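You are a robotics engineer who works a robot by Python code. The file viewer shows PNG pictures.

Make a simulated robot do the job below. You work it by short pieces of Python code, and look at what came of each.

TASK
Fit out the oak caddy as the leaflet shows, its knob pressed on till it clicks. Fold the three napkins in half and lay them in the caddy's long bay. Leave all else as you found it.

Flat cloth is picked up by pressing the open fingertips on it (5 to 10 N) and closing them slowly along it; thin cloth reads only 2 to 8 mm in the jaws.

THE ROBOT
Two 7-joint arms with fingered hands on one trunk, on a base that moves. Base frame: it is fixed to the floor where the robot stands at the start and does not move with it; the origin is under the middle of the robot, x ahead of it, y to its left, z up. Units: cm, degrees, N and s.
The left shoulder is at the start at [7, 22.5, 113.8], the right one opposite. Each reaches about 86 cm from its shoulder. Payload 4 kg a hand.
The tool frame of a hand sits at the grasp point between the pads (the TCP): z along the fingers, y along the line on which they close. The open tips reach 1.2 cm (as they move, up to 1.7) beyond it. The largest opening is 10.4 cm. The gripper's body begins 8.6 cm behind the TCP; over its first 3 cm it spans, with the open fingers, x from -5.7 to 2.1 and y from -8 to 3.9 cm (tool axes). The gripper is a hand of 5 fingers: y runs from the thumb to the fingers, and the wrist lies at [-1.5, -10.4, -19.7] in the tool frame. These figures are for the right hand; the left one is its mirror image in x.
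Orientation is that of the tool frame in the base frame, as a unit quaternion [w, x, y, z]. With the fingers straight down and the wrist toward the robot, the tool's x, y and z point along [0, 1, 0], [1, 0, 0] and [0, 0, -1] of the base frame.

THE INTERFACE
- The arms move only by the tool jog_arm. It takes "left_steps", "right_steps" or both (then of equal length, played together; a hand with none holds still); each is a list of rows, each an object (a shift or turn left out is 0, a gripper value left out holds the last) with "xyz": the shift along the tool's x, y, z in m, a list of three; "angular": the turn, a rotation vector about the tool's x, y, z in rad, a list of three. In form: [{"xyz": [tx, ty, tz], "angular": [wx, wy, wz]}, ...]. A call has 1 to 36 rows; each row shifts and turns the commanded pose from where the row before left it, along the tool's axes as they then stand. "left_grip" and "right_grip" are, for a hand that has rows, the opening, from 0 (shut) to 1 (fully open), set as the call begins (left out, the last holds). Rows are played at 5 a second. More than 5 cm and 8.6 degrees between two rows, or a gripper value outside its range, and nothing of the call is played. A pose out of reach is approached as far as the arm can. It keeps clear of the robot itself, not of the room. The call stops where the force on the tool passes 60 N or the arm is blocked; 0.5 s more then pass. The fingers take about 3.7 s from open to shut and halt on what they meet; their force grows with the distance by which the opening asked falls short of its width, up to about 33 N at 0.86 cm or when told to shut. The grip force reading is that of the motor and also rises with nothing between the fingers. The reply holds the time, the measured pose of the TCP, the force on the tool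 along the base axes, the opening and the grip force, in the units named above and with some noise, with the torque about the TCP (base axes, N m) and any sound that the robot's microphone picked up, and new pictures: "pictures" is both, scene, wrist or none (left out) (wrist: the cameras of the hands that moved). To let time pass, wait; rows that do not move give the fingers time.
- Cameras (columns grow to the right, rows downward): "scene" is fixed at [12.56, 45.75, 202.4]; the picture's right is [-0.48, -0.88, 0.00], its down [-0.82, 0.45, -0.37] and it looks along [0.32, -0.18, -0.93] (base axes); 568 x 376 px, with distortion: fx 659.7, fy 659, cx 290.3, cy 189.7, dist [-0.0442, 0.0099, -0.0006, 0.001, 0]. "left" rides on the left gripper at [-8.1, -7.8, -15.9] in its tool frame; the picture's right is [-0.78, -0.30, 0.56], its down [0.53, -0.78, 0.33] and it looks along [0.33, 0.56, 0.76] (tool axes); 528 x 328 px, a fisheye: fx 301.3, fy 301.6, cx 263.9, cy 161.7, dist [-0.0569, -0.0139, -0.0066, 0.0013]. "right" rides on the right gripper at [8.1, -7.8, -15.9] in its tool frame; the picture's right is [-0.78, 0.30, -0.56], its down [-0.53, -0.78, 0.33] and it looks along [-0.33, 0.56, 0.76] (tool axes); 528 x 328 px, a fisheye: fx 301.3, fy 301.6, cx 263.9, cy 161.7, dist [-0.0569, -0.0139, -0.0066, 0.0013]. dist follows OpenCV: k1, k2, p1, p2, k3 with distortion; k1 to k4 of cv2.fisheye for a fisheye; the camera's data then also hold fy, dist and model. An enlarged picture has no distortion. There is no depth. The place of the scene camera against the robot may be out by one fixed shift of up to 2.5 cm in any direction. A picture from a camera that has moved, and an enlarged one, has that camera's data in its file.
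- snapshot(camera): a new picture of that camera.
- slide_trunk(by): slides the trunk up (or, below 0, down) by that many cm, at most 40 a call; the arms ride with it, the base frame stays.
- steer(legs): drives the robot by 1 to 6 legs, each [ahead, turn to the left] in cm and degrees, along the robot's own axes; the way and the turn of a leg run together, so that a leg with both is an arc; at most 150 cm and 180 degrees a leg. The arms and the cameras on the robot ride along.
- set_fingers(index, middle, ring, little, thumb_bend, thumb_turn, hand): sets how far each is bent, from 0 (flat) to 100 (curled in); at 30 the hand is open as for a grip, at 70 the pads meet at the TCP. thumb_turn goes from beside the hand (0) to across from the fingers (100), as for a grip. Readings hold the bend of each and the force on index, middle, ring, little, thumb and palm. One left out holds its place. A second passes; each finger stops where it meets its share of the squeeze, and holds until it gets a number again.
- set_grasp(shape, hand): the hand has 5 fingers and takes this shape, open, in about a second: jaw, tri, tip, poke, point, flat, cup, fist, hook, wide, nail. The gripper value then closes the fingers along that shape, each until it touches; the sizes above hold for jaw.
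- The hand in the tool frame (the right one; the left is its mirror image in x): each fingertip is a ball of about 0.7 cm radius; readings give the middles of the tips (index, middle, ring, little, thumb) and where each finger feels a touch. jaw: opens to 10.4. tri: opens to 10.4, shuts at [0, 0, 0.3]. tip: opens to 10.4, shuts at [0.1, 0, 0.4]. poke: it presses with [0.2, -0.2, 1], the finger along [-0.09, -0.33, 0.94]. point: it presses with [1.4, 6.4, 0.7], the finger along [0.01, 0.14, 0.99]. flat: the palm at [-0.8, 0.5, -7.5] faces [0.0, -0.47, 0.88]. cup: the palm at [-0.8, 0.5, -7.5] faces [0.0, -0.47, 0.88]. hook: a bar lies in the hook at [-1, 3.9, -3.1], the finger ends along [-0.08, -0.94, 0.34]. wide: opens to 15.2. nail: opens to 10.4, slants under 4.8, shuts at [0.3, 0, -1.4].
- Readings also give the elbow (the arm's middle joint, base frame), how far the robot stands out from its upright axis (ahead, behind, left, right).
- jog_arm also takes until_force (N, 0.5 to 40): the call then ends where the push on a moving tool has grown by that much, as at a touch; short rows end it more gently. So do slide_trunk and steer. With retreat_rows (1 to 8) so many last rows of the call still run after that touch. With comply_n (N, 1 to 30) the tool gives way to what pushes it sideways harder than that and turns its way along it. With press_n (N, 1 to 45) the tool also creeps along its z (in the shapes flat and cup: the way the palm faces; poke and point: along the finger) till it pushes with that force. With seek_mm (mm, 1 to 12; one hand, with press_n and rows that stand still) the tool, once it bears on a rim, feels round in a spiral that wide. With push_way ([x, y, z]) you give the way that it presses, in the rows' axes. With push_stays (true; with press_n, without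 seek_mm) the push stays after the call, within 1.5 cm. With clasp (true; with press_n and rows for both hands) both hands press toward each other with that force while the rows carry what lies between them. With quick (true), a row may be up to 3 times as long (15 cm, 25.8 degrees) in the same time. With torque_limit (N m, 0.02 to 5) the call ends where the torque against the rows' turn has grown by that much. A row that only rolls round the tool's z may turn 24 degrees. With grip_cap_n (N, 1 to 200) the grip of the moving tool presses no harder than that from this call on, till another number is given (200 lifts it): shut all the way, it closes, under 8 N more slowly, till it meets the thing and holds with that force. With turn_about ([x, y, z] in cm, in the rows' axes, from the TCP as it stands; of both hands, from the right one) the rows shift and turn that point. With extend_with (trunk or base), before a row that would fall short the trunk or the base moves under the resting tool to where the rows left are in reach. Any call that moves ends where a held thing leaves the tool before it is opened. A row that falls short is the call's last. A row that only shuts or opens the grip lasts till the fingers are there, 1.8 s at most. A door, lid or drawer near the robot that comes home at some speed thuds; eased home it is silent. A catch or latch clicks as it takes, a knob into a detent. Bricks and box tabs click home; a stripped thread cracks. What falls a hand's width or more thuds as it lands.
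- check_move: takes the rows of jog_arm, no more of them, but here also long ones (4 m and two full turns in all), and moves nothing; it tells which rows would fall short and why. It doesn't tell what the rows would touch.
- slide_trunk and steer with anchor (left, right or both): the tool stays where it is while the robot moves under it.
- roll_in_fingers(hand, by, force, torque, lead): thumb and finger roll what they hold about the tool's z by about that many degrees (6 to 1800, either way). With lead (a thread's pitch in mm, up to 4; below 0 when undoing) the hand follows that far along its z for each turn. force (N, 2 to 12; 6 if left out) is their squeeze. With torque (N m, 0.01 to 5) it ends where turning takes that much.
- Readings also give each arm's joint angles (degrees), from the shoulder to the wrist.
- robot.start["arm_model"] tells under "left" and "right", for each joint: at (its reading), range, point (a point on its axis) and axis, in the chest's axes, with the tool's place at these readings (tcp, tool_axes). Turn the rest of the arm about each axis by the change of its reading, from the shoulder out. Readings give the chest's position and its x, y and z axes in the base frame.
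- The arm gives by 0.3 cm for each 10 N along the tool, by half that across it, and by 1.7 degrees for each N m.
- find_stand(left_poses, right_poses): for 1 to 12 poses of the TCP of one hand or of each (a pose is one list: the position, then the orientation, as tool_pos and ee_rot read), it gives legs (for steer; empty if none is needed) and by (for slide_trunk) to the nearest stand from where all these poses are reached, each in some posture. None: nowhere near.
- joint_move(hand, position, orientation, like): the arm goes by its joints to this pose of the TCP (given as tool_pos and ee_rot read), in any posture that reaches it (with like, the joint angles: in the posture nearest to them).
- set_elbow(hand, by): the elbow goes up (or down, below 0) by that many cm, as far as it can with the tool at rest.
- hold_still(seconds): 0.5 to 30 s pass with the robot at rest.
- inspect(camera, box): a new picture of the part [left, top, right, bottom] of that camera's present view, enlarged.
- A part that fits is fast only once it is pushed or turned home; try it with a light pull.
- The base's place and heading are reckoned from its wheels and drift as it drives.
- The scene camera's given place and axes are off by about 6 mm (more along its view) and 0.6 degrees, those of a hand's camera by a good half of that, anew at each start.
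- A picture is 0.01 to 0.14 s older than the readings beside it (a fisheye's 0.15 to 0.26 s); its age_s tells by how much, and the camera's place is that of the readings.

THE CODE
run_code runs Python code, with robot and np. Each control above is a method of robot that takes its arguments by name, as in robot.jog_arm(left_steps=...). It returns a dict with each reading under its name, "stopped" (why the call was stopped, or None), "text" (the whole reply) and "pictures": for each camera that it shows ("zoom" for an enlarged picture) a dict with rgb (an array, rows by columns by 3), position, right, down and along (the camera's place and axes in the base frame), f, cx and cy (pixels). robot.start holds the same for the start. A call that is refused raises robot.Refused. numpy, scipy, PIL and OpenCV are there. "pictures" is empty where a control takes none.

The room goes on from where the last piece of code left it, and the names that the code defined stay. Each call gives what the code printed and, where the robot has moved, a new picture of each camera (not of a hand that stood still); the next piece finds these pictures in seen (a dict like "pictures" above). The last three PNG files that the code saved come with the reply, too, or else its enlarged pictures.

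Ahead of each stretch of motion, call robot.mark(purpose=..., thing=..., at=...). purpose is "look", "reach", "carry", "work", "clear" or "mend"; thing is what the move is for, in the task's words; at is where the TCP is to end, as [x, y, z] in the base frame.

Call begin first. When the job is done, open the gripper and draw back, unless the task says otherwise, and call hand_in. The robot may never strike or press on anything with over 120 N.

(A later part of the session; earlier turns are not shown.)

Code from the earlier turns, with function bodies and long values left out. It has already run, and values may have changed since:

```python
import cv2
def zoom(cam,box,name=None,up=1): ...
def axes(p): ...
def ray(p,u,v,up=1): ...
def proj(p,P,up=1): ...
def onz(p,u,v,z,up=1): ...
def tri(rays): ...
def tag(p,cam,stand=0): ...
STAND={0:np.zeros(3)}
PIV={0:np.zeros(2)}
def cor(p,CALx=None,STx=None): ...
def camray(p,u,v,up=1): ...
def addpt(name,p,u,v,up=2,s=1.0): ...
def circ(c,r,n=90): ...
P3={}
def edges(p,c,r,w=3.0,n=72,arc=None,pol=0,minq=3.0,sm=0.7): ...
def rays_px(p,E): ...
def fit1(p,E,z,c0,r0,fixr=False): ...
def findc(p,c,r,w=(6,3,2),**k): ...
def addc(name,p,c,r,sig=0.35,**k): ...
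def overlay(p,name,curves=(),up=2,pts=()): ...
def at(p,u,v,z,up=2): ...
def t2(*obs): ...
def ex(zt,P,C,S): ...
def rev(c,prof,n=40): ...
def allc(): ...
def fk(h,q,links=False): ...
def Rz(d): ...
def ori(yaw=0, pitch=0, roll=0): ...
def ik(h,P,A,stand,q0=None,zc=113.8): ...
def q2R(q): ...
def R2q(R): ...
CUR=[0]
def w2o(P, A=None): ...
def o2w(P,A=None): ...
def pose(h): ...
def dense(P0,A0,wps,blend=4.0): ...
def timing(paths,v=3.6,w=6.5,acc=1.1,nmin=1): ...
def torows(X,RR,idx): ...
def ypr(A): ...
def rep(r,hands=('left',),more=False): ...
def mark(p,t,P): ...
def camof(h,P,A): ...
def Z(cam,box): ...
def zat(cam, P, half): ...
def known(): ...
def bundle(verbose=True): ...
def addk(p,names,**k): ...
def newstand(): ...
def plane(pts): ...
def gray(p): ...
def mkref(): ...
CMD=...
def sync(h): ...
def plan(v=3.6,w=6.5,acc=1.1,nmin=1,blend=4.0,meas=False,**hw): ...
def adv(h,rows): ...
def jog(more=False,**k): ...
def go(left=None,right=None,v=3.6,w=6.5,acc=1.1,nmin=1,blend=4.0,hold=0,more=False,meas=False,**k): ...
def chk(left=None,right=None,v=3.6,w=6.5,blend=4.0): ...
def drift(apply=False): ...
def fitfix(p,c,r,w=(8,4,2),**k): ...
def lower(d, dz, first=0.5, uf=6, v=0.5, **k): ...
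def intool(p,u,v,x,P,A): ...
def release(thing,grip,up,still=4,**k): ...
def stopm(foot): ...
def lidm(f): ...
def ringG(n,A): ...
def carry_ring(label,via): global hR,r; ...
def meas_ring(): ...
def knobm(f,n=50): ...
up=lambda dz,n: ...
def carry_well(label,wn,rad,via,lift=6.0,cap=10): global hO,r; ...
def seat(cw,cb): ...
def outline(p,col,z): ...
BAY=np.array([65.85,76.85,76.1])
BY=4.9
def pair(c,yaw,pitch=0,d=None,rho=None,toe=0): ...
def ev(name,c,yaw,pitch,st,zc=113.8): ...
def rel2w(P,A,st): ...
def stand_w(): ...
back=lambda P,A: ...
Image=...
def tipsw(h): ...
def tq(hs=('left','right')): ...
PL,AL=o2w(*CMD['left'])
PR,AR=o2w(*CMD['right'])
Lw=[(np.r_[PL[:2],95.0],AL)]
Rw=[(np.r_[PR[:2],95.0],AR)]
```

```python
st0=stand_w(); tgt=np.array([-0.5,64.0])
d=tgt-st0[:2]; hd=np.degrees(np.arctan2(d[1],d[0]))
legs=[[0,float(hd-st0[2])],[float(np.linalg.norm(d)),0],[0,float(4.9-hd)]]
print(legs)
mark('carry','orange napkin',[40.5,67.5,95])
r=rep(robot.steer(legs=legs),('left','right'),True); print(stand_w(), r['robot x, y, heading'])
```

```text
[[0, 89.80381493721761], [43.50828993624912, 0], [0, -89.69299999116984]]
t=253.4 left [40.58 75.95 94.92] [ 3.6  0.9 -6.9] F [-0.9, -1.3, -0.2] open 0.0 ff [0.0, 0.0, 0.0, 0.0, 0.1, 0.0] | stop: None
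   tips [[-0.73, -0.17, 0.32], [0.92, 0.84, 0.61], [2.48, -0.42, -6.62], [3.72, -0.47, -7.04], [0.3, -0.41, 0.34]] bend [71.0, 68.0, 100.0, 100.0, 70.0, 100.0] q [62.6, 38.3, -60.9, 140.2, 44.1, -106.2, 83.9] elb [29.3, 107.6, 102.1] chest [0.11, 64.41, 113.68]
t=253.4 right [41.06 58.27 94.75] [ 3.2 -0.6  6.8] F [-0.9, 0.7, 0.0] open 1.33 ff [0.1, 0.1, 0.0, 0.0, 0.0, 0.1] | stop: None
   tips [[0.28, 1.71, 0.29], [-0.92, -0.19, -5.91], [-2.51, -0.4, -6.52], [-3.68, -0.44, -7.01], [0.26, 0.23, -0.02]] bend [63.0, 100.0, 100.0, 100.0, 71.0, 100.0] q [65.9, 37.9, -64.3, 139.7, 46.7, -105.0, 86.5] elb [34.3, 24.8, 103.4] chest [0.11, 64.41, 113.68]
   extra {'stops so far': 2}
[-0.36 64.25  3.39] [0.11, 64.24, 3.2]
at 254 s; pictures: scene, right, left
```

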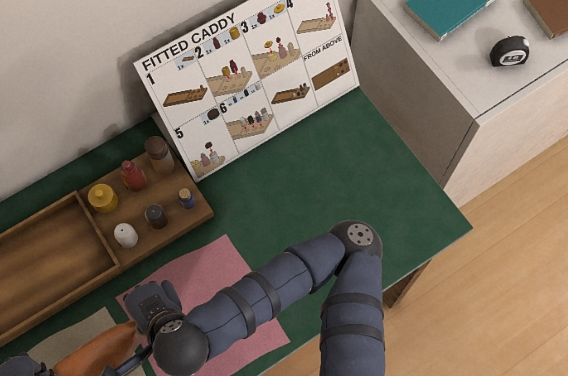

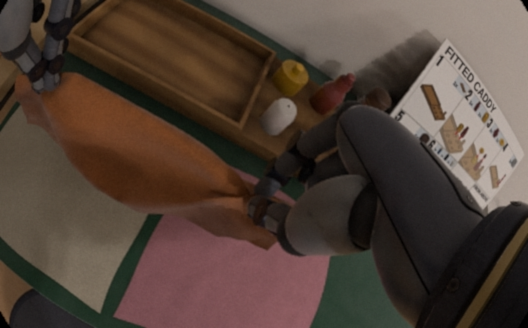

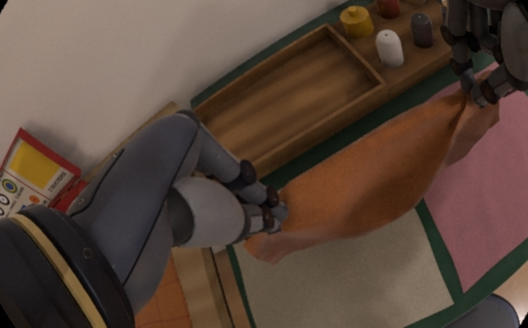

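```python
k=newstand(); PIV[k]=np.array([0.11,64.24]); 
# keep the same mapping as before at this place
P_old=None
CUR[0]=4; a=o2w(np.array([0.11,64.24,0.])); CUR[0]=k
STAND[k]=np.array([a[0]-0.11,a[1]-64.24,STAND[4][2]]); print(k,STAND[k],stand_w())
sync('left'); sync('right')
print({n:v.round(1) for n,v in P3.items()})
pl=tag(robot.snapshot(camera='left')['pictures']['left'],'left',k); pr=tag(robot.snapshot(camera='right')['pictures']['right'],'right',k)
def seg(a,b,n=14): return np.linspace(a,b,n)
def poly(P,z,n=14): 
    P=[np.r_[p[:2],z] for p in P]; return np.vstack([seg(P[i],P[(i+1)%len(P)],n) for i in range(len(P))])
bayc=[(58.5,61),(75.8,62.4),(73.5,92.8),(55.9,91.3)]
pkc=[(54.8,39.1),(53.6,64.0),(28.4,63.0),(29.65,38.2)]; bgc=[(53.0,66.5),(51.3,91.3),(25.8,89.1),(27.9,64.6)]
cur=[poly(np.array(bayc),78.6),poly(np.array(pkc),75.2),poly(np.array(bgc),75.2)]
overlay(pl,'a.png',cur); overlay(pr,'b.png',cur)
S=tag(robot.snapshot(camera='scene')['pictures']['scene'],'scene'); overlay(S,'c.png',cur);
```

```text
5 [-0.47  0.01  0.  ] [-0.36 64.25  3.39]
{'bgFL': array([51.3, 91.3, 75.2]), 'bgFR': array([53. , 66.5, 75.2]), 'bgNL': array([25.8, 89.1, 75.2]), 'bgNR': array([27.9, 64.6, 75.2]), 'bhole': array([39.1, -0.4, 81.9]), 'cadNRb': array([59.4, 39.5, 75.1]), 'lfL': array([67.5, 39.7, 75.6]), 'lfR': array([71. , -2.1, 75.6]), 'lfTL': array([ 82.5,  40.9, 101.8]), 'lfg1': array([68.9, 28.8, 76.2]), 'lfg2': array([69.7, 18.7, 76.2]), 'lfg3': array([70.5,  8.7, 76.3]), 'orFL': array([55.3, 37.6, 75.2]), 'orFR': array([57.6, 12.8, 75.3]), 'orNL': array([30.2, 35.5, 75.3]), 'orNR': array([32.5, 10.7, 75.2]), 'pkFL': array([53.6, 64. , 75.3]), 'pkFR': array([54.8, 39.1, 75.2]), 'pkNL': array([28.4, 63. , 75.2]), 'pkNR': array([29.7, 38.2, 75.2]), 'tabNL': array([23.8,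 89.6, 75.1]), 'tabNR': array([31.7, -5.4, 75.1]), 'whole': array([54.9,  0.7, 81.9]), 'cadFRt': array([78.4, 41. , 77.8]), 'lfTR': array([ 86. ,  -0.9, 101.6]), 'peg': array([73.4, 43.8, 86.5]), 'stopk': array([81.7, 46.9, 77.9])}
at 258 s; pictures: a.png, b.png, c.png
```

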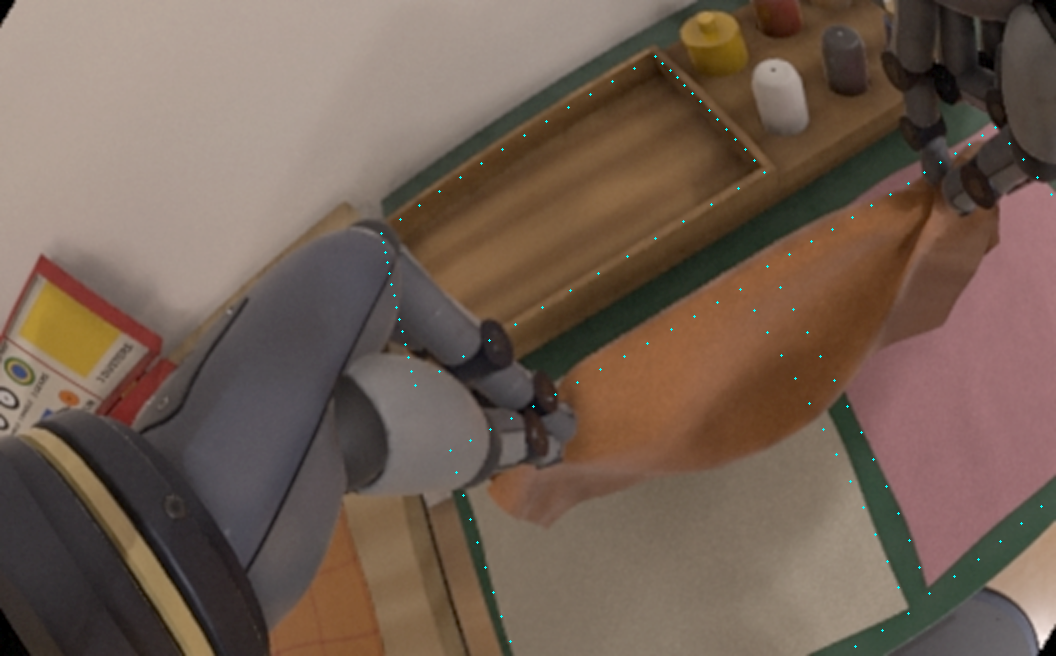

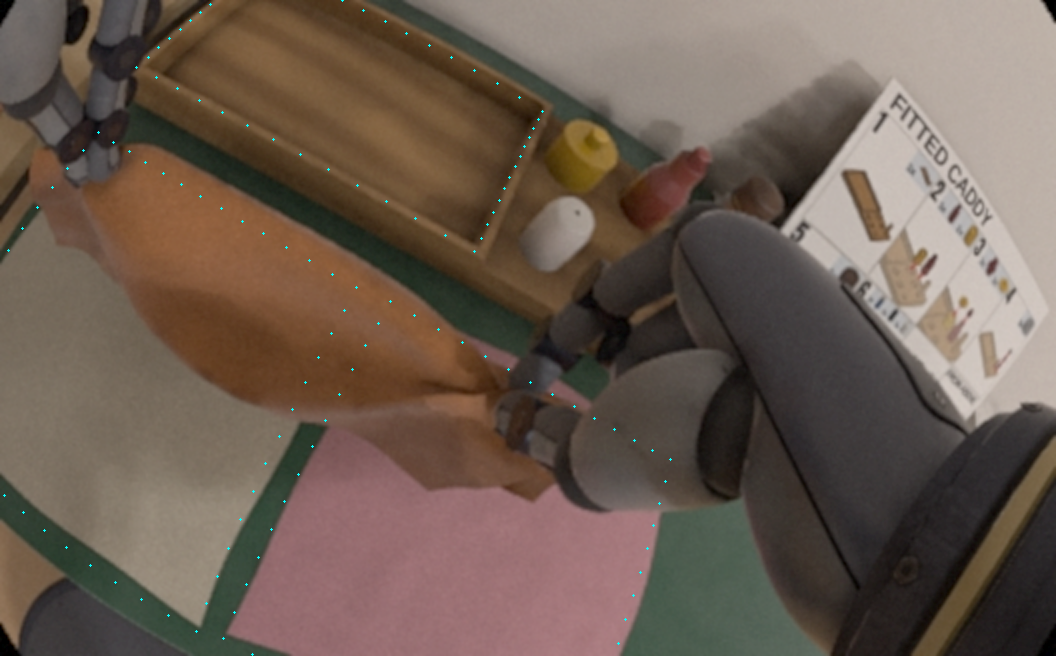

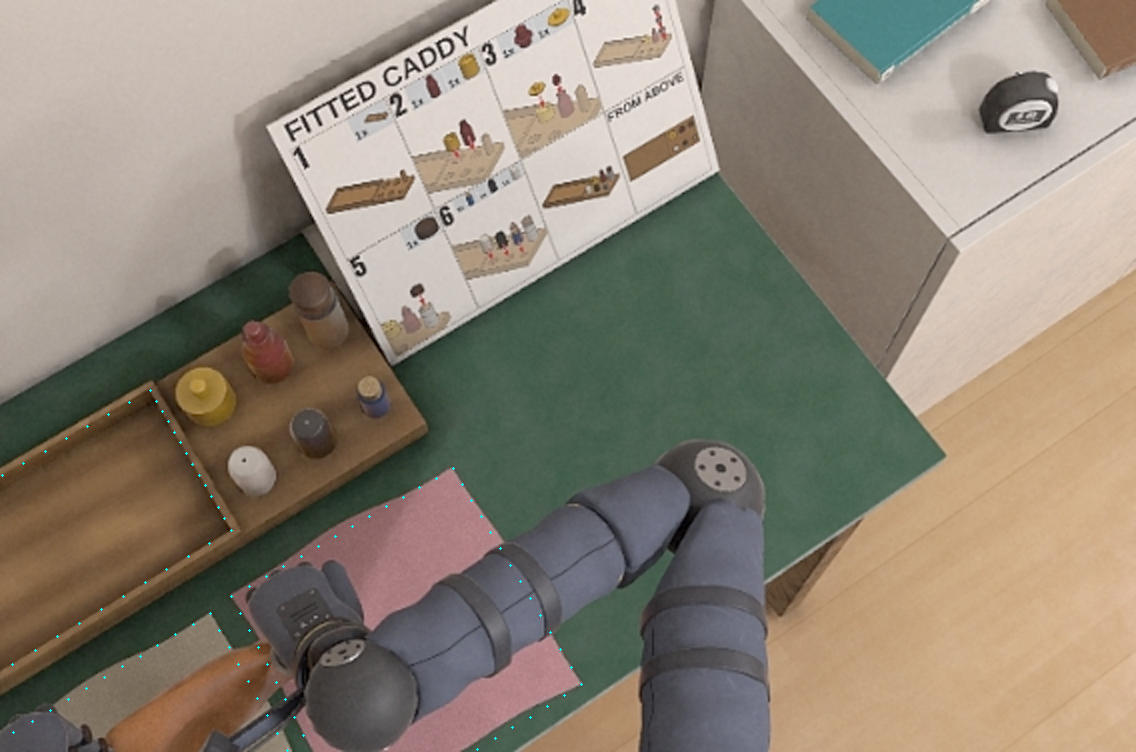

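```python
from scipy.optimize import least_squares
obs=[(pl,927,587,P3['pkNL']),(pl,908,608,P3['bgNR']),(pl,766,169,np.r_[58.5,61,78.6]),(pl,654,52,np.r_[75.8,62.4,78.6]),
     (pr,226,633,P3['pkNL']),(pr,201,627,P3['bgNR']),(pr,478,250,np.r_[58.5,61,78.6]),(pr,546,107,np.r_[75.8,62.4,78.6]),(pr,145,66,np.r_[55.9,91.3,78.6]),(pr,894,77,P3['lfTL'])]
def res(x):
    STAND[k]=np.array(x); return np.concatenate([proj(cor(p),P,2)[0]-[u,v] for p,u,v,P in obs])
s=least_squares(res,STAND[k].copy(),x_scale=[1,1,0.02]); STAND[k]=s.x; print(s.x,np.degrees(s.x[2]),res(s.x).round(1)); print(stand_w())
print(pose('left')[0],pose('right')[0],tipsw('left'),tipsw('right'))
z1=zat('left',[41,66,86],130); z2=zat('right',[41,68,86],130)
```

```text
[-0.9   0.04  0.01] 0.2919455015582496 [ 1.   0.2  0.7 -1.6 -2.8 -1.8  1.3  1.  -0.   0.7 -0.8 -0.5  0.3 -1.7 -1.1  2.4 -3.3 -1.9  1.6  2.1]
[-0.79 64.28  3.49]
[40.13 76.05 94.92] [40.64 58.37 94.75] [[ 40.02  75.28  94.69]
 [ 40.92  76.95  94.22]
 [ 39.4   79.27 101.19]
 [ 39.26  80.54 101.45]
 [ 39.71  76.28  94.54]] [[ 42.33  58.79  94.48]
 [ 40.61  56.75 100.51]
 [ 40.5   55.09 100.93]
 [ 40.53  53.87 101.28]
 [ 40.86  58.64  94.8 ]]
at 258 s; pictures: 327_zoom.png, 328_zoom.png
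```

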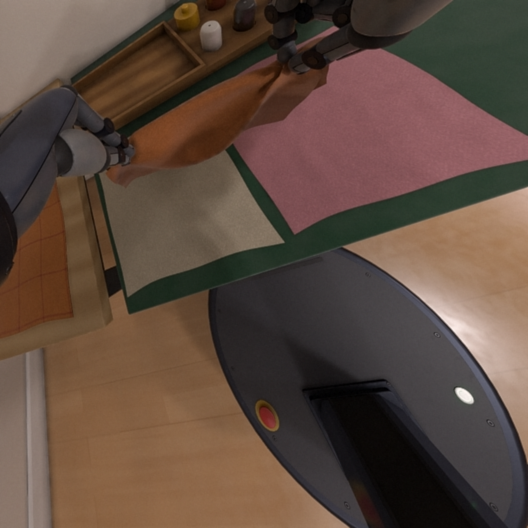

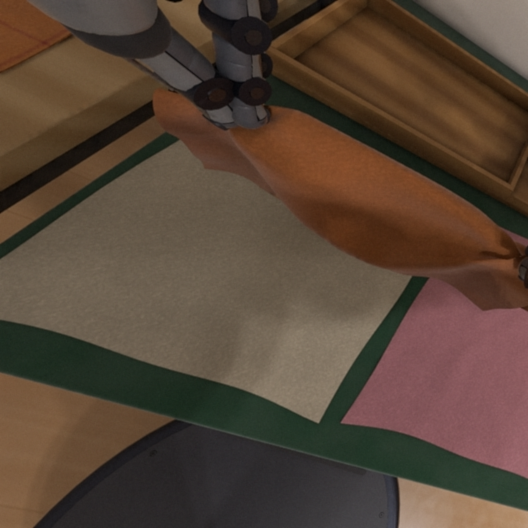

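```python
for n,a,b in (('NLc',(548,526),(60,245)),('NRc',(941,325),(430,489)),('FRc',(998,245),(535,500)),('foldL',(492,490),(33,165))):
    print(n,t2((pl,*a),(pr,*b)))
```

```text
NLc (array([40.15, 81.69, 82.98]), [0.06, 0.06])
NRc (array([41.59, 57.04, 80.41]), [0.03, 0.03])
FRc (array([42.03, 53.34, 85.66]), [0.11, 0.11])
foldL (array([38.96, 78.73, 93.91]), [0.23, 0.23])
at 258 s; pictures: none, as the robot has not moved
```

```python
print(BAY,BY)
EU=Rz(4.9)@np.array([1,0,0.]); EV=Rz(4.9)@np.array([0,1,0.]); B0=np.array([65.85,76.85,0.])
def bw(u,v,z): return B0+u*EU+v*EV+np.array([0,0,z])
def wb(P): d=np.array(P)-B0; return np.array([d@EU,d@EV,d[2]]).round(2)
OFF={'left':np.array([0.6,0.2,0.5]),'right':np.array([0.27,0.97,0.3])}
def pinch(h): P,A=pose(h); return P+A@OFF[h]
SEP=np.linalg.norm(pinch('left')-pinch('right')); print(SEP,wb(pinch('left')),wb(pinch('right')))
def hands(uL,uR,zL,zR,v0,pitch=0,sep=None,rho=7,vL=None):
    sep=SEP if sep is None else sep
    dv=np.sqrt(sep**2-(uL-uR)**2-(zL-zR)**2); yaw=4.9+np.degrees(np.arctan2(uR-uL,dv))
    if vL is not None: v0=vL-dv/2
    AL=ori(yaw,pitch,-rho); AR=ori(yaw,pitch,rho)
    return (bw(uL,v0+dv/2,zL)-AL@OFF['left'],AL),(bw(uR,v0-dv/2,zR)-AR@OFF['right'],AR)
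W=[hands(-12,-12,94.5,95.5,0.5,6),hands(12.5,12.5,92.5,94.5,1.0,20),hands(12.0,11.8,87.8,89.8,1.0,20)]
W2=[hands(8.5,8.0,86.3,88.2,1.0,18),hands(4.5,3.2,83.3,84.8,1.0,14),hands(0,-1.9,80.7,81.4,1.0,8),hands(-4.6,-6.7,79.2,79.4,1.0,0)]
chk(left=[w[0] for w in W+W2],right=[w[1] for w in W+W2],v=3.0)
for w in W+W2: print(w[0][0].round(1),w[1][0].round(1))
```

```text
[65.85 76.85 76.1 ] 4.9
17.912858066884485 [-25.47   1.93  94.35] [-25.72 -15.98  94.47]
25 rows: ['every row is in reach', 'left fingertips at the last pose, as now bent (base frame): [[61.1, 84.7, 79.6], [62.1, 86.2, 79.2], [60.9, 88.7, 86.0], [60.9, 89.9, 86.3], [60.8, 85.6, 79.4]]']
[52.9 84.7 95. ] [53.7 67.  95.7]
[77.1 87.2 93. ] [78.  69.7 94.4]
[76.6 87.2 88.3] [77.3 69.6 89.7]
[73.1 86.9 86.8] [73.5 69.3 88.2]
[69.2 86.6 83.8] [68.7 68.9 84.8]
[64.7 86.2 81.2] [63.6 68.5 81.5]
[60.2 85.8 79.8] [58.9 68.1 79.7]
at 258 s; pictures: scene
```

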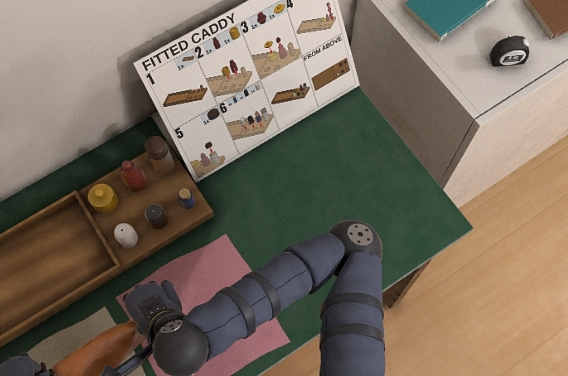

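```python
mark('carry','orange napkin',(W2[-1][0][0]+W2[-1][1][0])/2)
r=go(left=[w[0] for w in W],right=[w[1] for w in W],v=3.0,acc=0.7,hold=1)
print(wb(pinch('left')),wb(pinch('right')))
```

```text
t=263.5 left [76.64 87.24 88.29] [ 1.8 20.3 -6.1] F [2.2, 0.4, 1.7] open 0.0 ff [0.1, 0.0, 0.0, 0.0, 0.1, 0.0] | stop: None
t=263.5 right [77.26 69.59 89.76] [ 6.8 20.2  6. ] F [0.7, 1.2, 0.5] open 1.29 ff [0.1, 0.1, 0.0, 0.0, 0.0, 0.0] | stop: None
   extra {"left joints allow a turn about the tool's z of": [20.0, -80.0], "right joints allow a turn about the tool's z of": [50.0, -30.0], 'stops so far': 2}
[12.03  9.96 87.82] [11.76 -7.91 89.84]
at 264 s; pictures: scene, right, left
```

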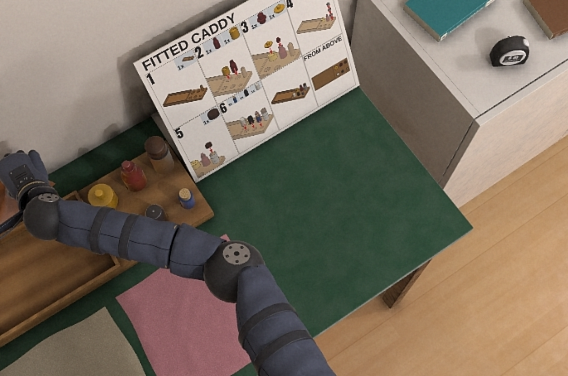

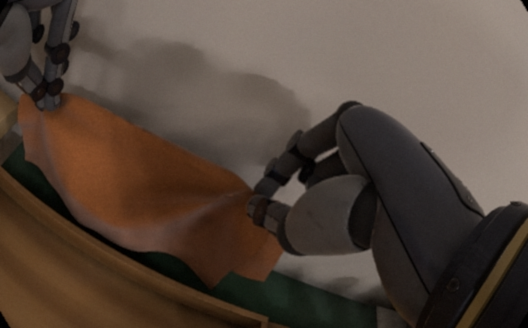

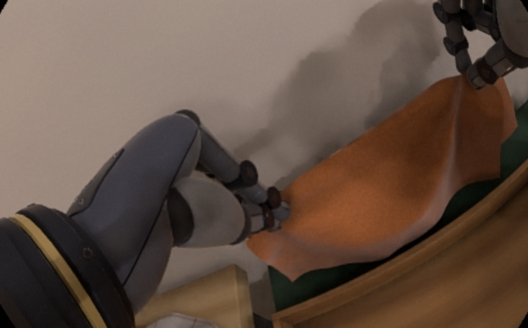

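```python
r=go(left=[w[0] for w in W2],right=[w[1] for w in W2],v=1.6,acc=0.6,hold=2,until_force=10)
print(wb(pinch('left')),wb(pinch('right')))
def snaps(ov=True):
    global pl,pr,S
    pl=tag(robot.snapshot(camera='left')['pictures']['left'],'left',CUR[0]); pr=tag(robot.snapshot(camera='right')['pictures']['right'],'right',CUR[0]); S=tag(robot.snapshot(camera='scene')['pictures']['scene'],'scene')
    overlay(pl,'a.png'); overlay(pr,'b.png')
snaps()
```

```text
t=276.9 left [60.18 85.84 79.77] [-2.   0.1 -6.9] F [2.2, -0.2, 2.1] open 0.0 ff [0.0, 0.0, 0.1, 0.1, 0.0, 0.0] | stop: None
t=276.9 right [58.85 68.08 79.64] [-1.4 -0.   7.1] F [0.7, 0.5, 0.8] open 1.29 ff [0.1, 0.0, 0.0, 0.0, 0.1, 0.0] | stop: None
   extra {'left_mean force': [1.84, -0.36, 1.36], 'right_mean force': [0.75, 0.54, 0.74], "left joints allow a turn about the tool's z of": [110.0, -140.0], "right joints allow a turn about the tool's z of": [100.0, -130.0], 'stops so far': 2}
[-4.62  9.95 79.2 ] [-6.72 -7.95 79.38]
at 278 s; pictures: scene, right, left, a.png, b.png
```

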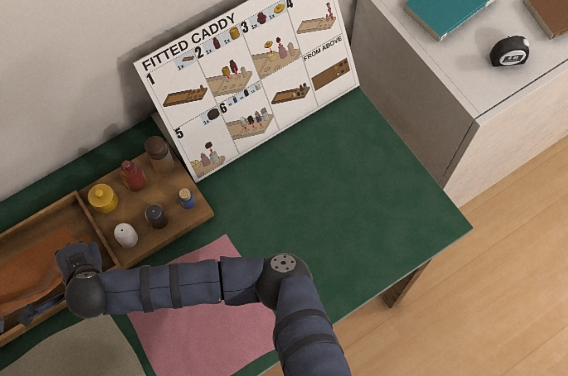

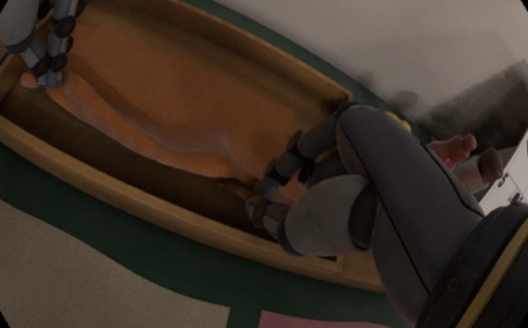

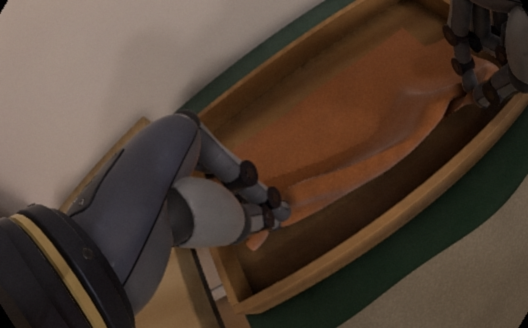

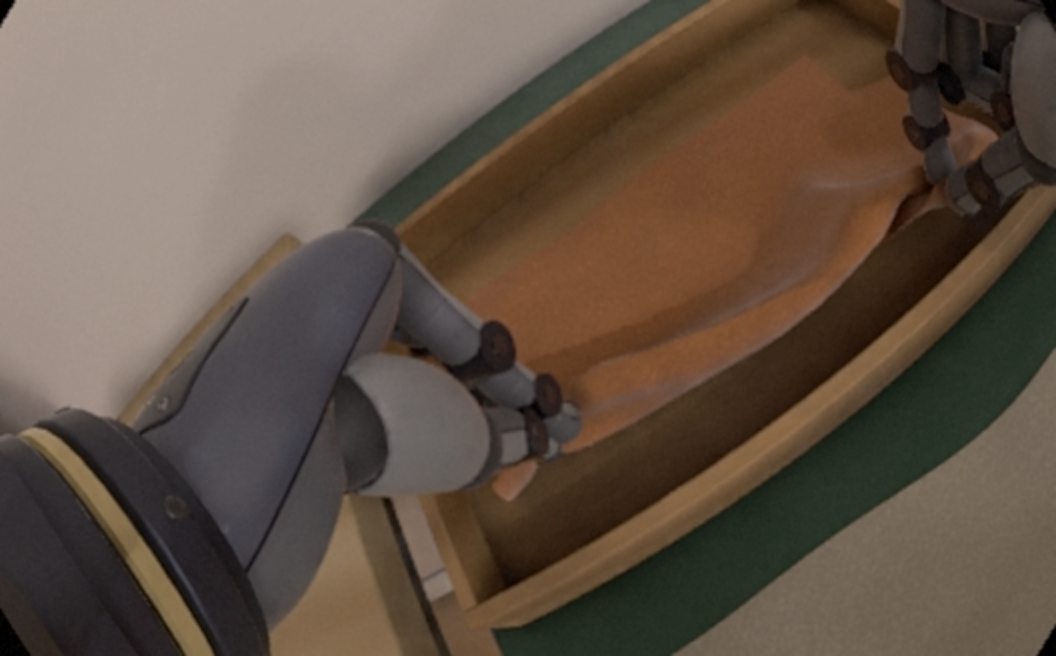

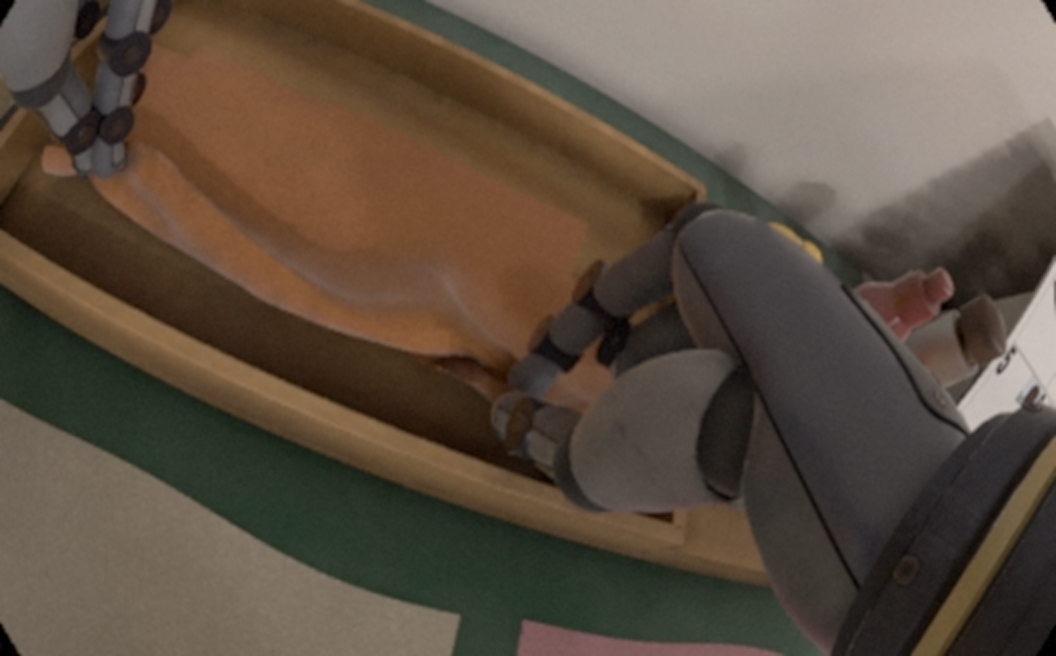

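```python
def topview(p,z=76.3,ur=(-12,12),vr=(-19,19),s=26,fr=bw,gain=None):
    us=np.arange(ur[1],ur[0],-1/s); vs=np.arange(vr[1],vr[0],-1/s)
    U,V=np.meshgrid(us,vs,indexing='ij')
    o=fr(0,0,z); eu=fr(1,0,z)-o; ev_=fr(0,1,z)-o
    P=o+U.reshape(-1,1)*eu+V.reshape(-1,1)*ev_
    uv=proj(cor(p),P,1).astype(np.float32).reshape(U.shape+(2,))
    im=cv2.remap(p['rgb'],uv[...,0],uv[...,1],cv2.INTER_CUBIC)
    g=gain or 235/np.percentile(im[im.sum(2)>0],99.0)
    im=np.clip((np.clip(im*g,0,255)/255.)**0.85*255,0,255).astype(np.uint8).copy()
    for u in range(int(np.ceil(ur[0]/2))*2,ur[1]+1,2):
        for v in range(int(np.ceil(vr[0]/2))*2,vr[1]+1,2):
            cv2.circle(im,(int((vr[1]-v)*s),int((ur[1]-u)*s)),3 if (u==0 or v==0) else 1,(0,255,255),-1)
    return im
zl=Z('left',[190,0,528,290]); zr=Z('right',[0,0,340,260]); zs=Z('scene',[0,180,135,345])
Image.fromarray(topview(zl)).save('a.png'); Image.fromarray(topview(zr)).save('b.png'); Image.fromarray(topview(zs)).save('c.png')
```

```text
at 278 s; pictures: a.png, b.png, c.png
```

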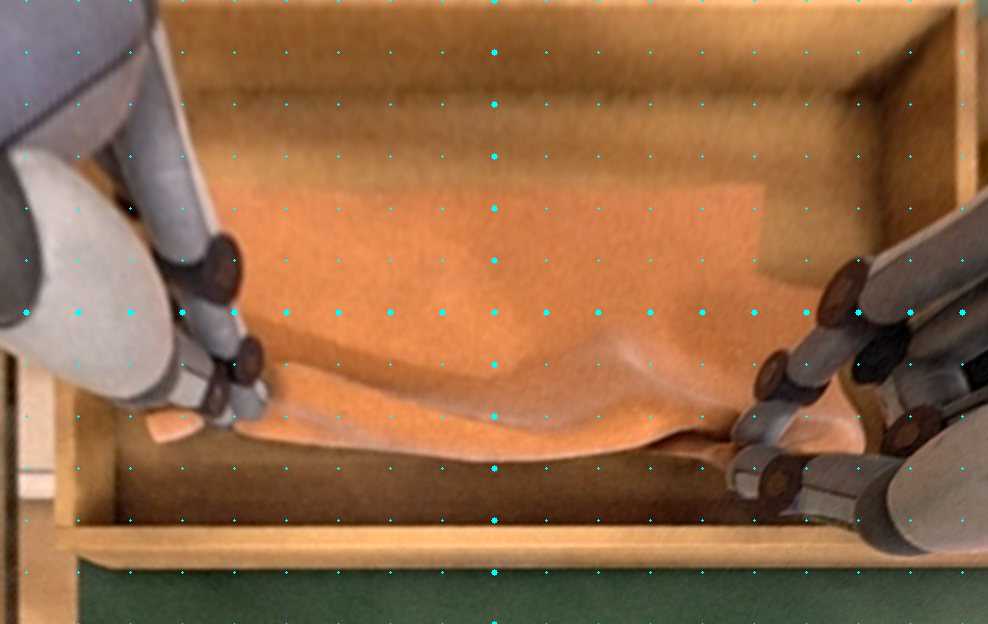

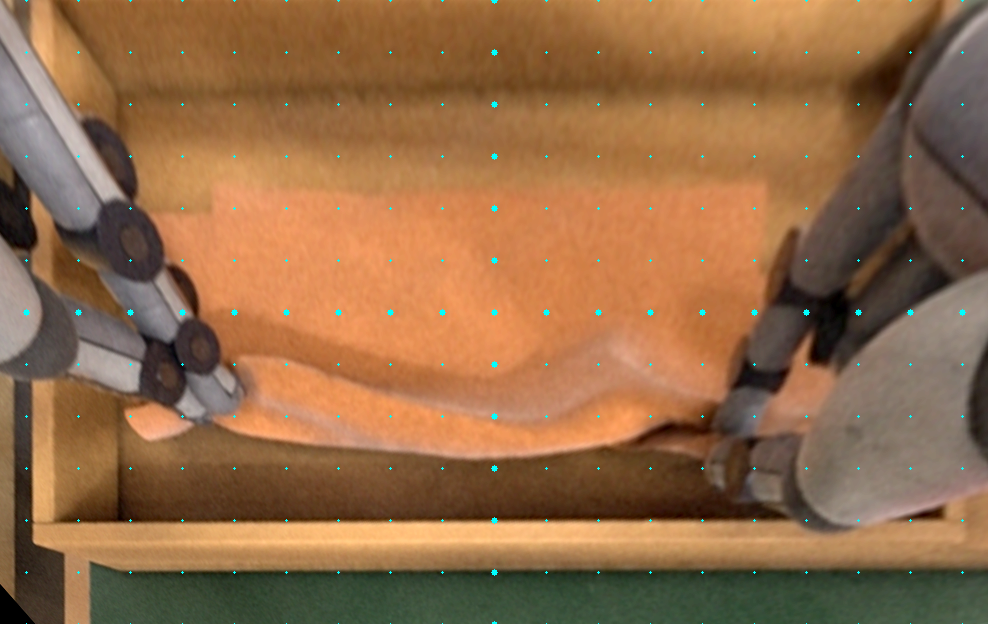

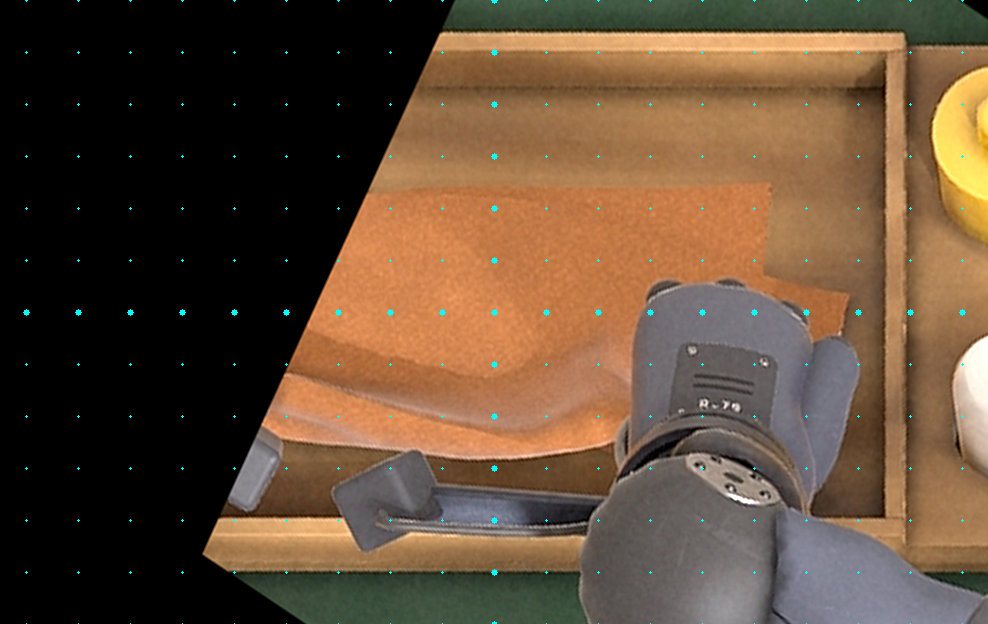

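```python
Wc=[hands(-5.4,-3.4,79.0,79.1,2.1,0)]
mark('work','orange napkin',(Wc[-1][0][0]+Wc[-1][1][0])/2)
r=go(left=[w[0] for w in Wc],right=[w[1] for w in Wc],v=0.8,w=3,acc=0.4,hold=2)
print(wb(pinch('left')),wb(pinch('right')))
def tops(z=76.3):
    global zl,zr,zs
    zl=Z('left',[190,0,528,290]); zr=Z('right',[0,0,340,260]); zs=Z('scene',[0,180,135,345])
    Image.fromarray(topview(zl,z)).save('a.png'); Image.fromarray(topview(zr,z)).save('b.png'); Image.fromarray(topview(zs,z)).save('c.png')
tops()
```

```text
t=280.3 left [59.4  86.79 79.58] [11.4  0.  -7.1] F [-0.6, 0.9, 0.6] open 0.0 ff [0.0, 0.0, 0.0, 0.0, 0.0, 0.0] | stop: None
t=280.3 right [62.13 69.28 79.42] [11.6 -0.   7.1] F [-0.8, 1.2, -0.2] open 1.29 ff [0.0, 0.1, 0.1, 0.0, 0.0, 0.0] | stop: None
   extra {'left_mean force': [-0.38, 0.92, 0.49], 'right_mean force': [-0.86, 1.1, -0.37], "left joints allow a turn about the tool's z of": [140.0, -140.0], "right joints allow a turn about the tool's z of": [90.0, -90.0], 'stops so far': 2}
[-5.44 11.01 79.01] [-3.43 -6.8  79.16]
at 281 s; pictures: scene, right, left, a.png, b.png, c.png
```

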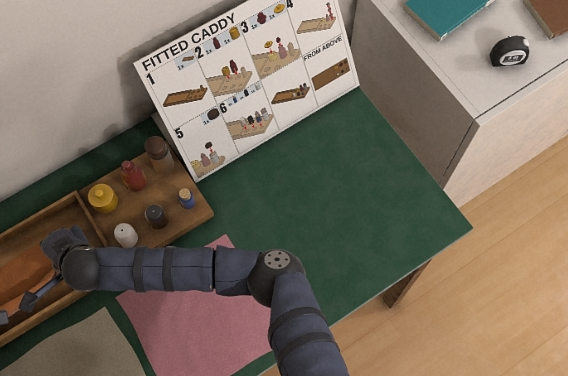

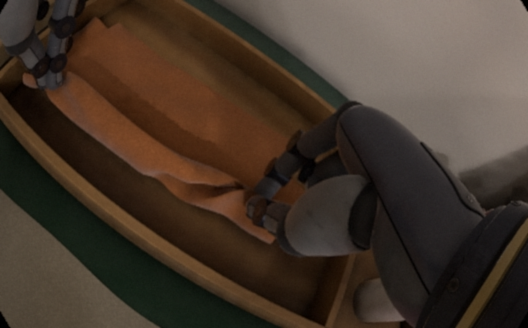

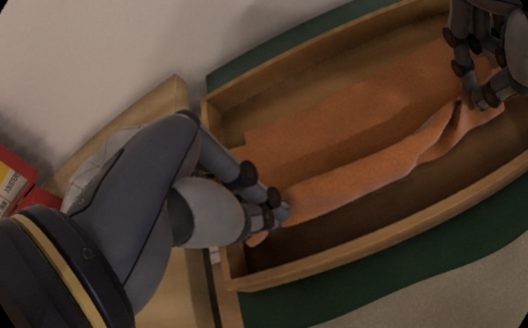

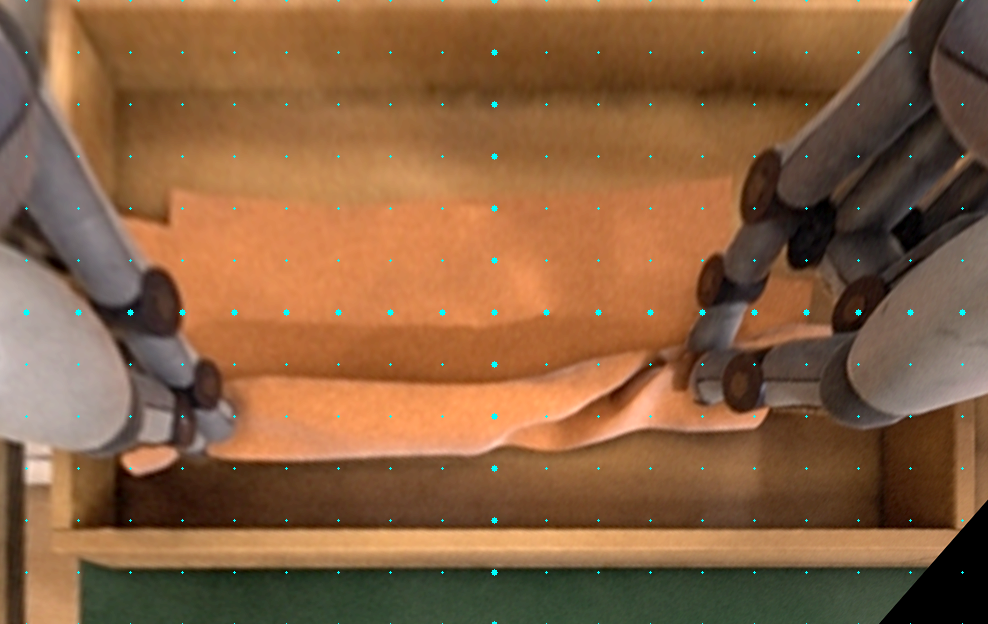

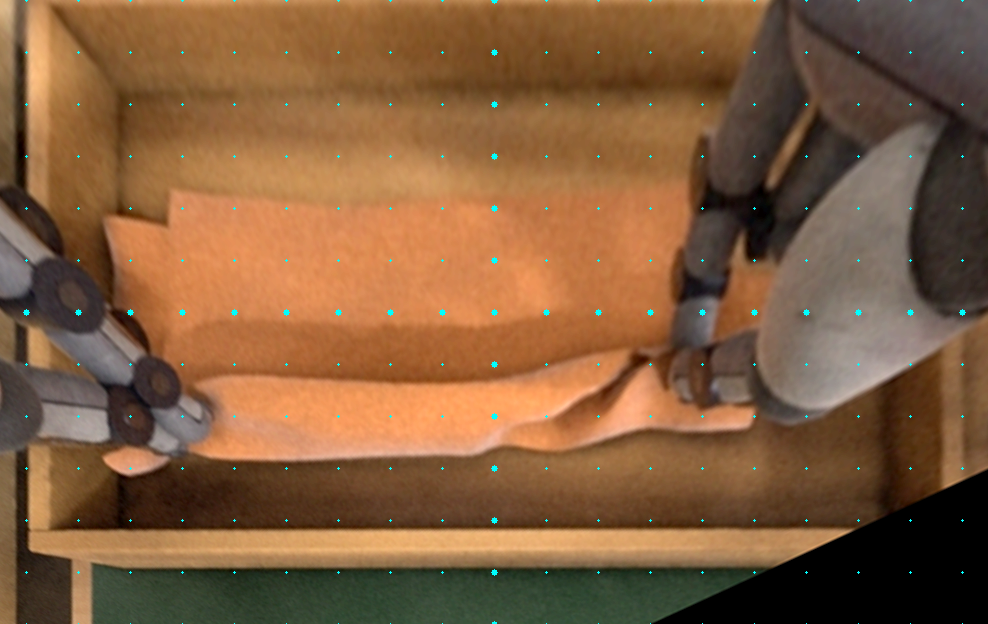

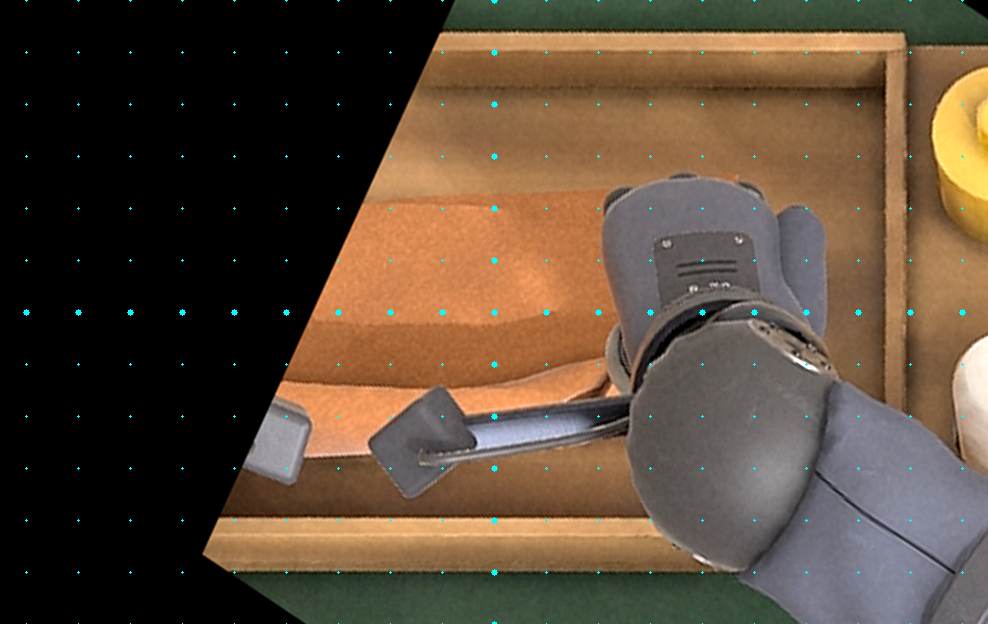

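```python
Wc=[hands(-5.0,-6.6,79.2,79.5,0.8,0)]
mark('mend','orange napkin',Wc[-1][1][0])
r=go(left=[w[0] for w in Wc],right=[w[1] for w in Wc],v=0.9,w=3,acc=0.4)
PRr,ARr=Wc[-1][1]
r=go(right=[(PRr+[0.2,0,0.2],ARr),(PRr+[1.2,-0.3,1.6],ARr)],v=0.5,acc=0.15,nmin=6,hold=2,right_grip=0.32,more=True)
print(tipsw('right'))
tops()
```

```text
t=282.9 left [59.81 85.59 79.81] [-0.3 -0.2 -7.1] F [1.6, 0.4, 1.6] open 0.0 ff [0.0, 0.0, 0.0, 0.1, 0.1, 0.0] | stop: None
t=282.9 right [58.98 67.83 79.8 ] [-0.2  0.1  6.9] F [0.8, 1.3, 0.3] open 1.29 ff [0.0, 0.1, 0.0, 0.1, 0.0, 0.0] | stop: None
   extra {"left joints allow a turn about the tool's z of": [120.0, -140.0], "right joints allow a turn about the tool's z of": [100.0, -130.0], 'stops so far': 2}
t=285.8 right [60.14 67.55 81.35] [-0.1 -0.   6.8] F [-0.3, 0.6, 0.7] open 3.4 ff [0.1, 0.0, 0.0, 0.0, 0.0, 0.0] | stop: None
   tips [[0.01, 2.47, 0.37], [-0.9, -0.39, -4.81], [-2.54, -0.71, -5.59], [-3.64, -0.81, -6.23], [0.0, -2.48, 0.38]] bend [57.0, 93.0, 95.0, 96.0, 56.0, 100.0] q [60.4, 17.6, -72.1, 87.5, 29.1, -76.4, 71.9] elb [36.8, 35.6, 98.5] chest [0.11, 64.39, 113.76]
   extra {'left_mean force': [1.55, 0.28, 1.54], 'right_mean force': [-0.29, 0.62, 0.68], "right joints allow a turn about the tool's z of": [100.0, -130.0], 'stops so far': 2}
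[[62.61 67.6  80.98]
 [59.75 66.09 86.02]
 [59.43 64.37 86.6 ]
 [59.33 63.2  87.1 ]
 [57.66 67.6  80.97]]
at 286 s; pictures: scene, right, left, a.png, b.png, c.png
```

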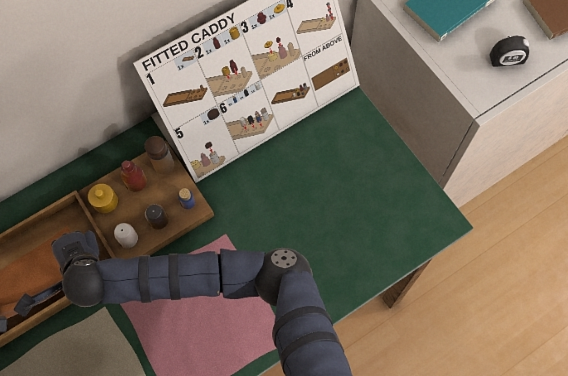

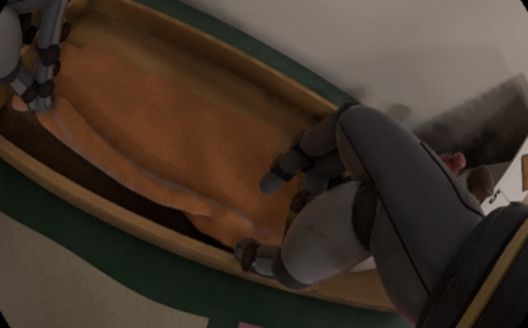

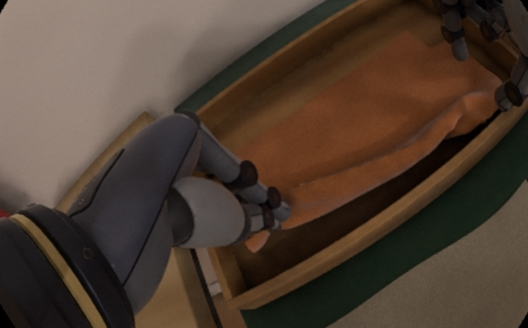

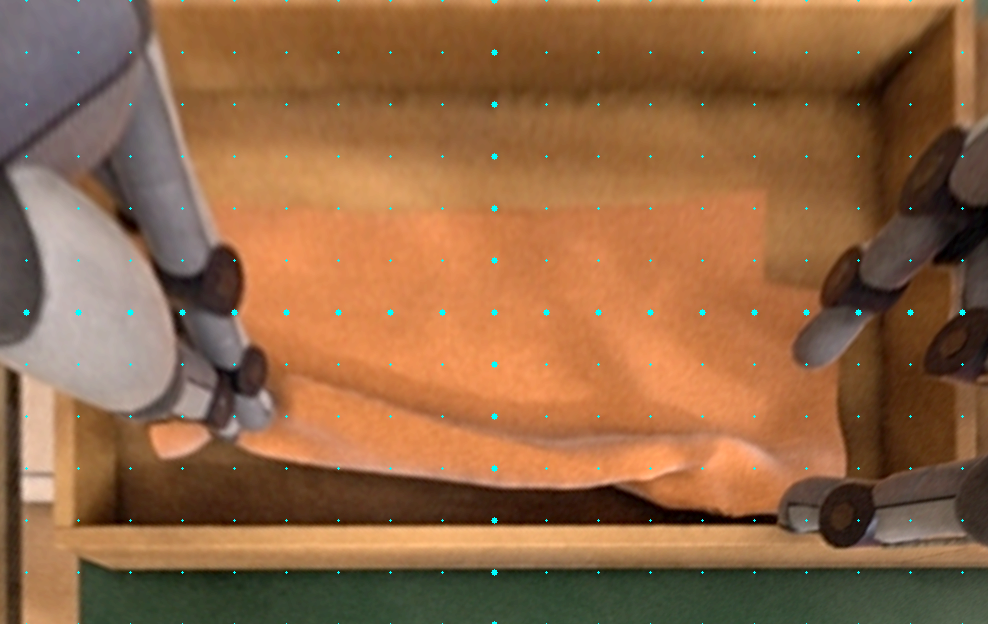

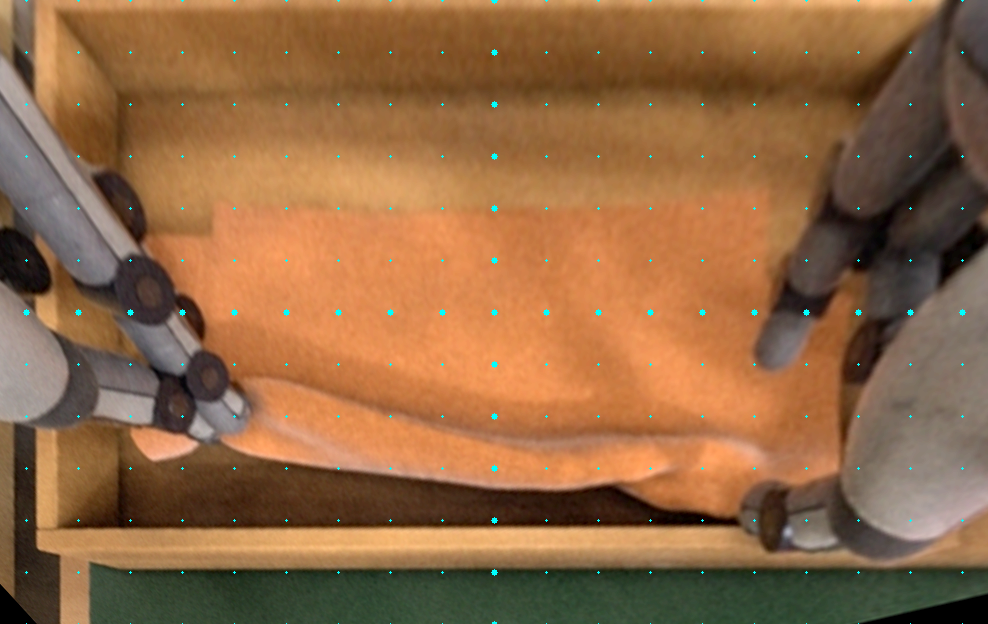

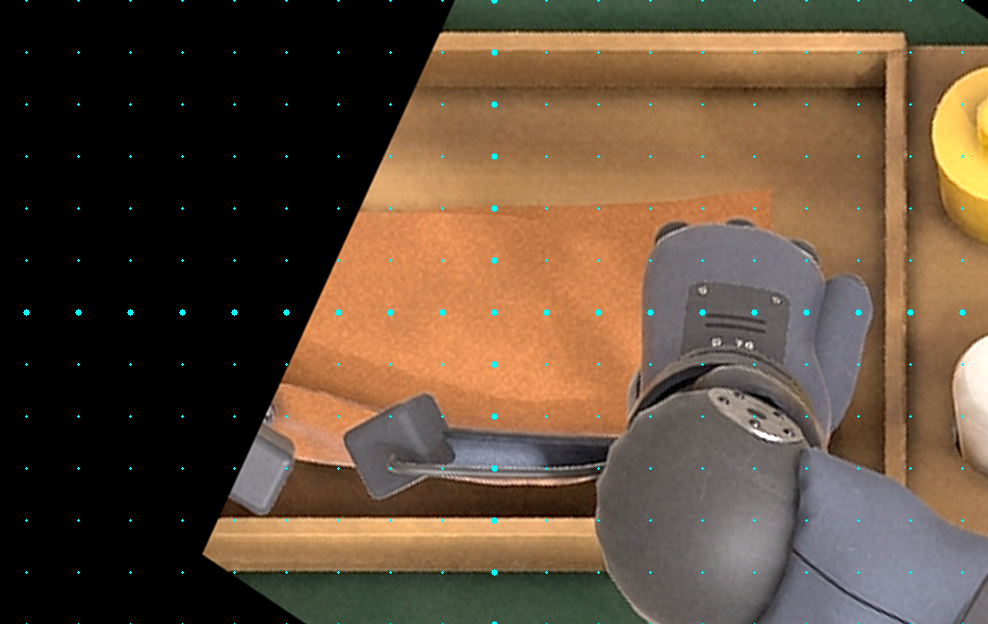

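```python
AR=ori(3,-1.5,-3); Pc=bw(-2.0,-12.1,77.85)
wp=[(bw(-2.6,-11.6,80.3),ori(2.5,-1.2,-1)),(Pc,AR)]
chk(right=wp,v=1.2)
mark('mend','orange napkin',Pc)
r=go(right=wp,v=1.2,w=3,acc=0.5,hold=2,right_grip=0.28,more=True,blend=2); tq(('right',))
print([wb(t) for t in tipsw('right')])
z1=zat('left',Pc,45); z2=zat('right',Pc,70); z3=zat('scene',Pc,35)
```

```text
8 rows: ['every row is in reach']
t=290.5 right [64.88 64.6  77.89] [ 3.  -1.3 -3. ] F [-0.6, -0.3, 1.5] open 2.72 ff [0.0, 0.1, 0.0, 0.0, 0.0, 0.0] | stop: None
   tips [[0.0, 2.14, 0.43], [-0.88, -0.41, -4.72], [-2.54, -0.75, -5.59], [-3.52, -0.91, -6.15], [0.0, -2.36, 0.27]] bend [58.0, 93.0, 95.0, 96.0, 60.0, 100.0] q [63.7, 13.7, -76.3, 71.4, 31.4, -71.2, 60.4] elb [37.9, 37.9, 99.8] chest [0.12, 64.39, 113.76]
   extra {'left_mean force': [0.95, -1.03, 0.76], 'right_mean force': [-0.28, -0.13, 1.14], "right joints allow a turn about the tool's z of": [70.0, -90.0], 'stops so far': 2}
    right torque [0.16, 0.06, 0.03] meanF [-0.28, -0.13, 1.14] gripF 0.1
[array([  0.12, -12.22,  77.41]), array([ -2.34, -12.75,  82.66]), array([ -2.72, -14.35,  83.62]), array([ -2.89, -15.29,  84.23]), array([ -4.38, -12.06,  77.67])]
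at 291 s; pictures: scene, right, 354_zoom.png, 355_zoom.png, 356_zoom.png
```

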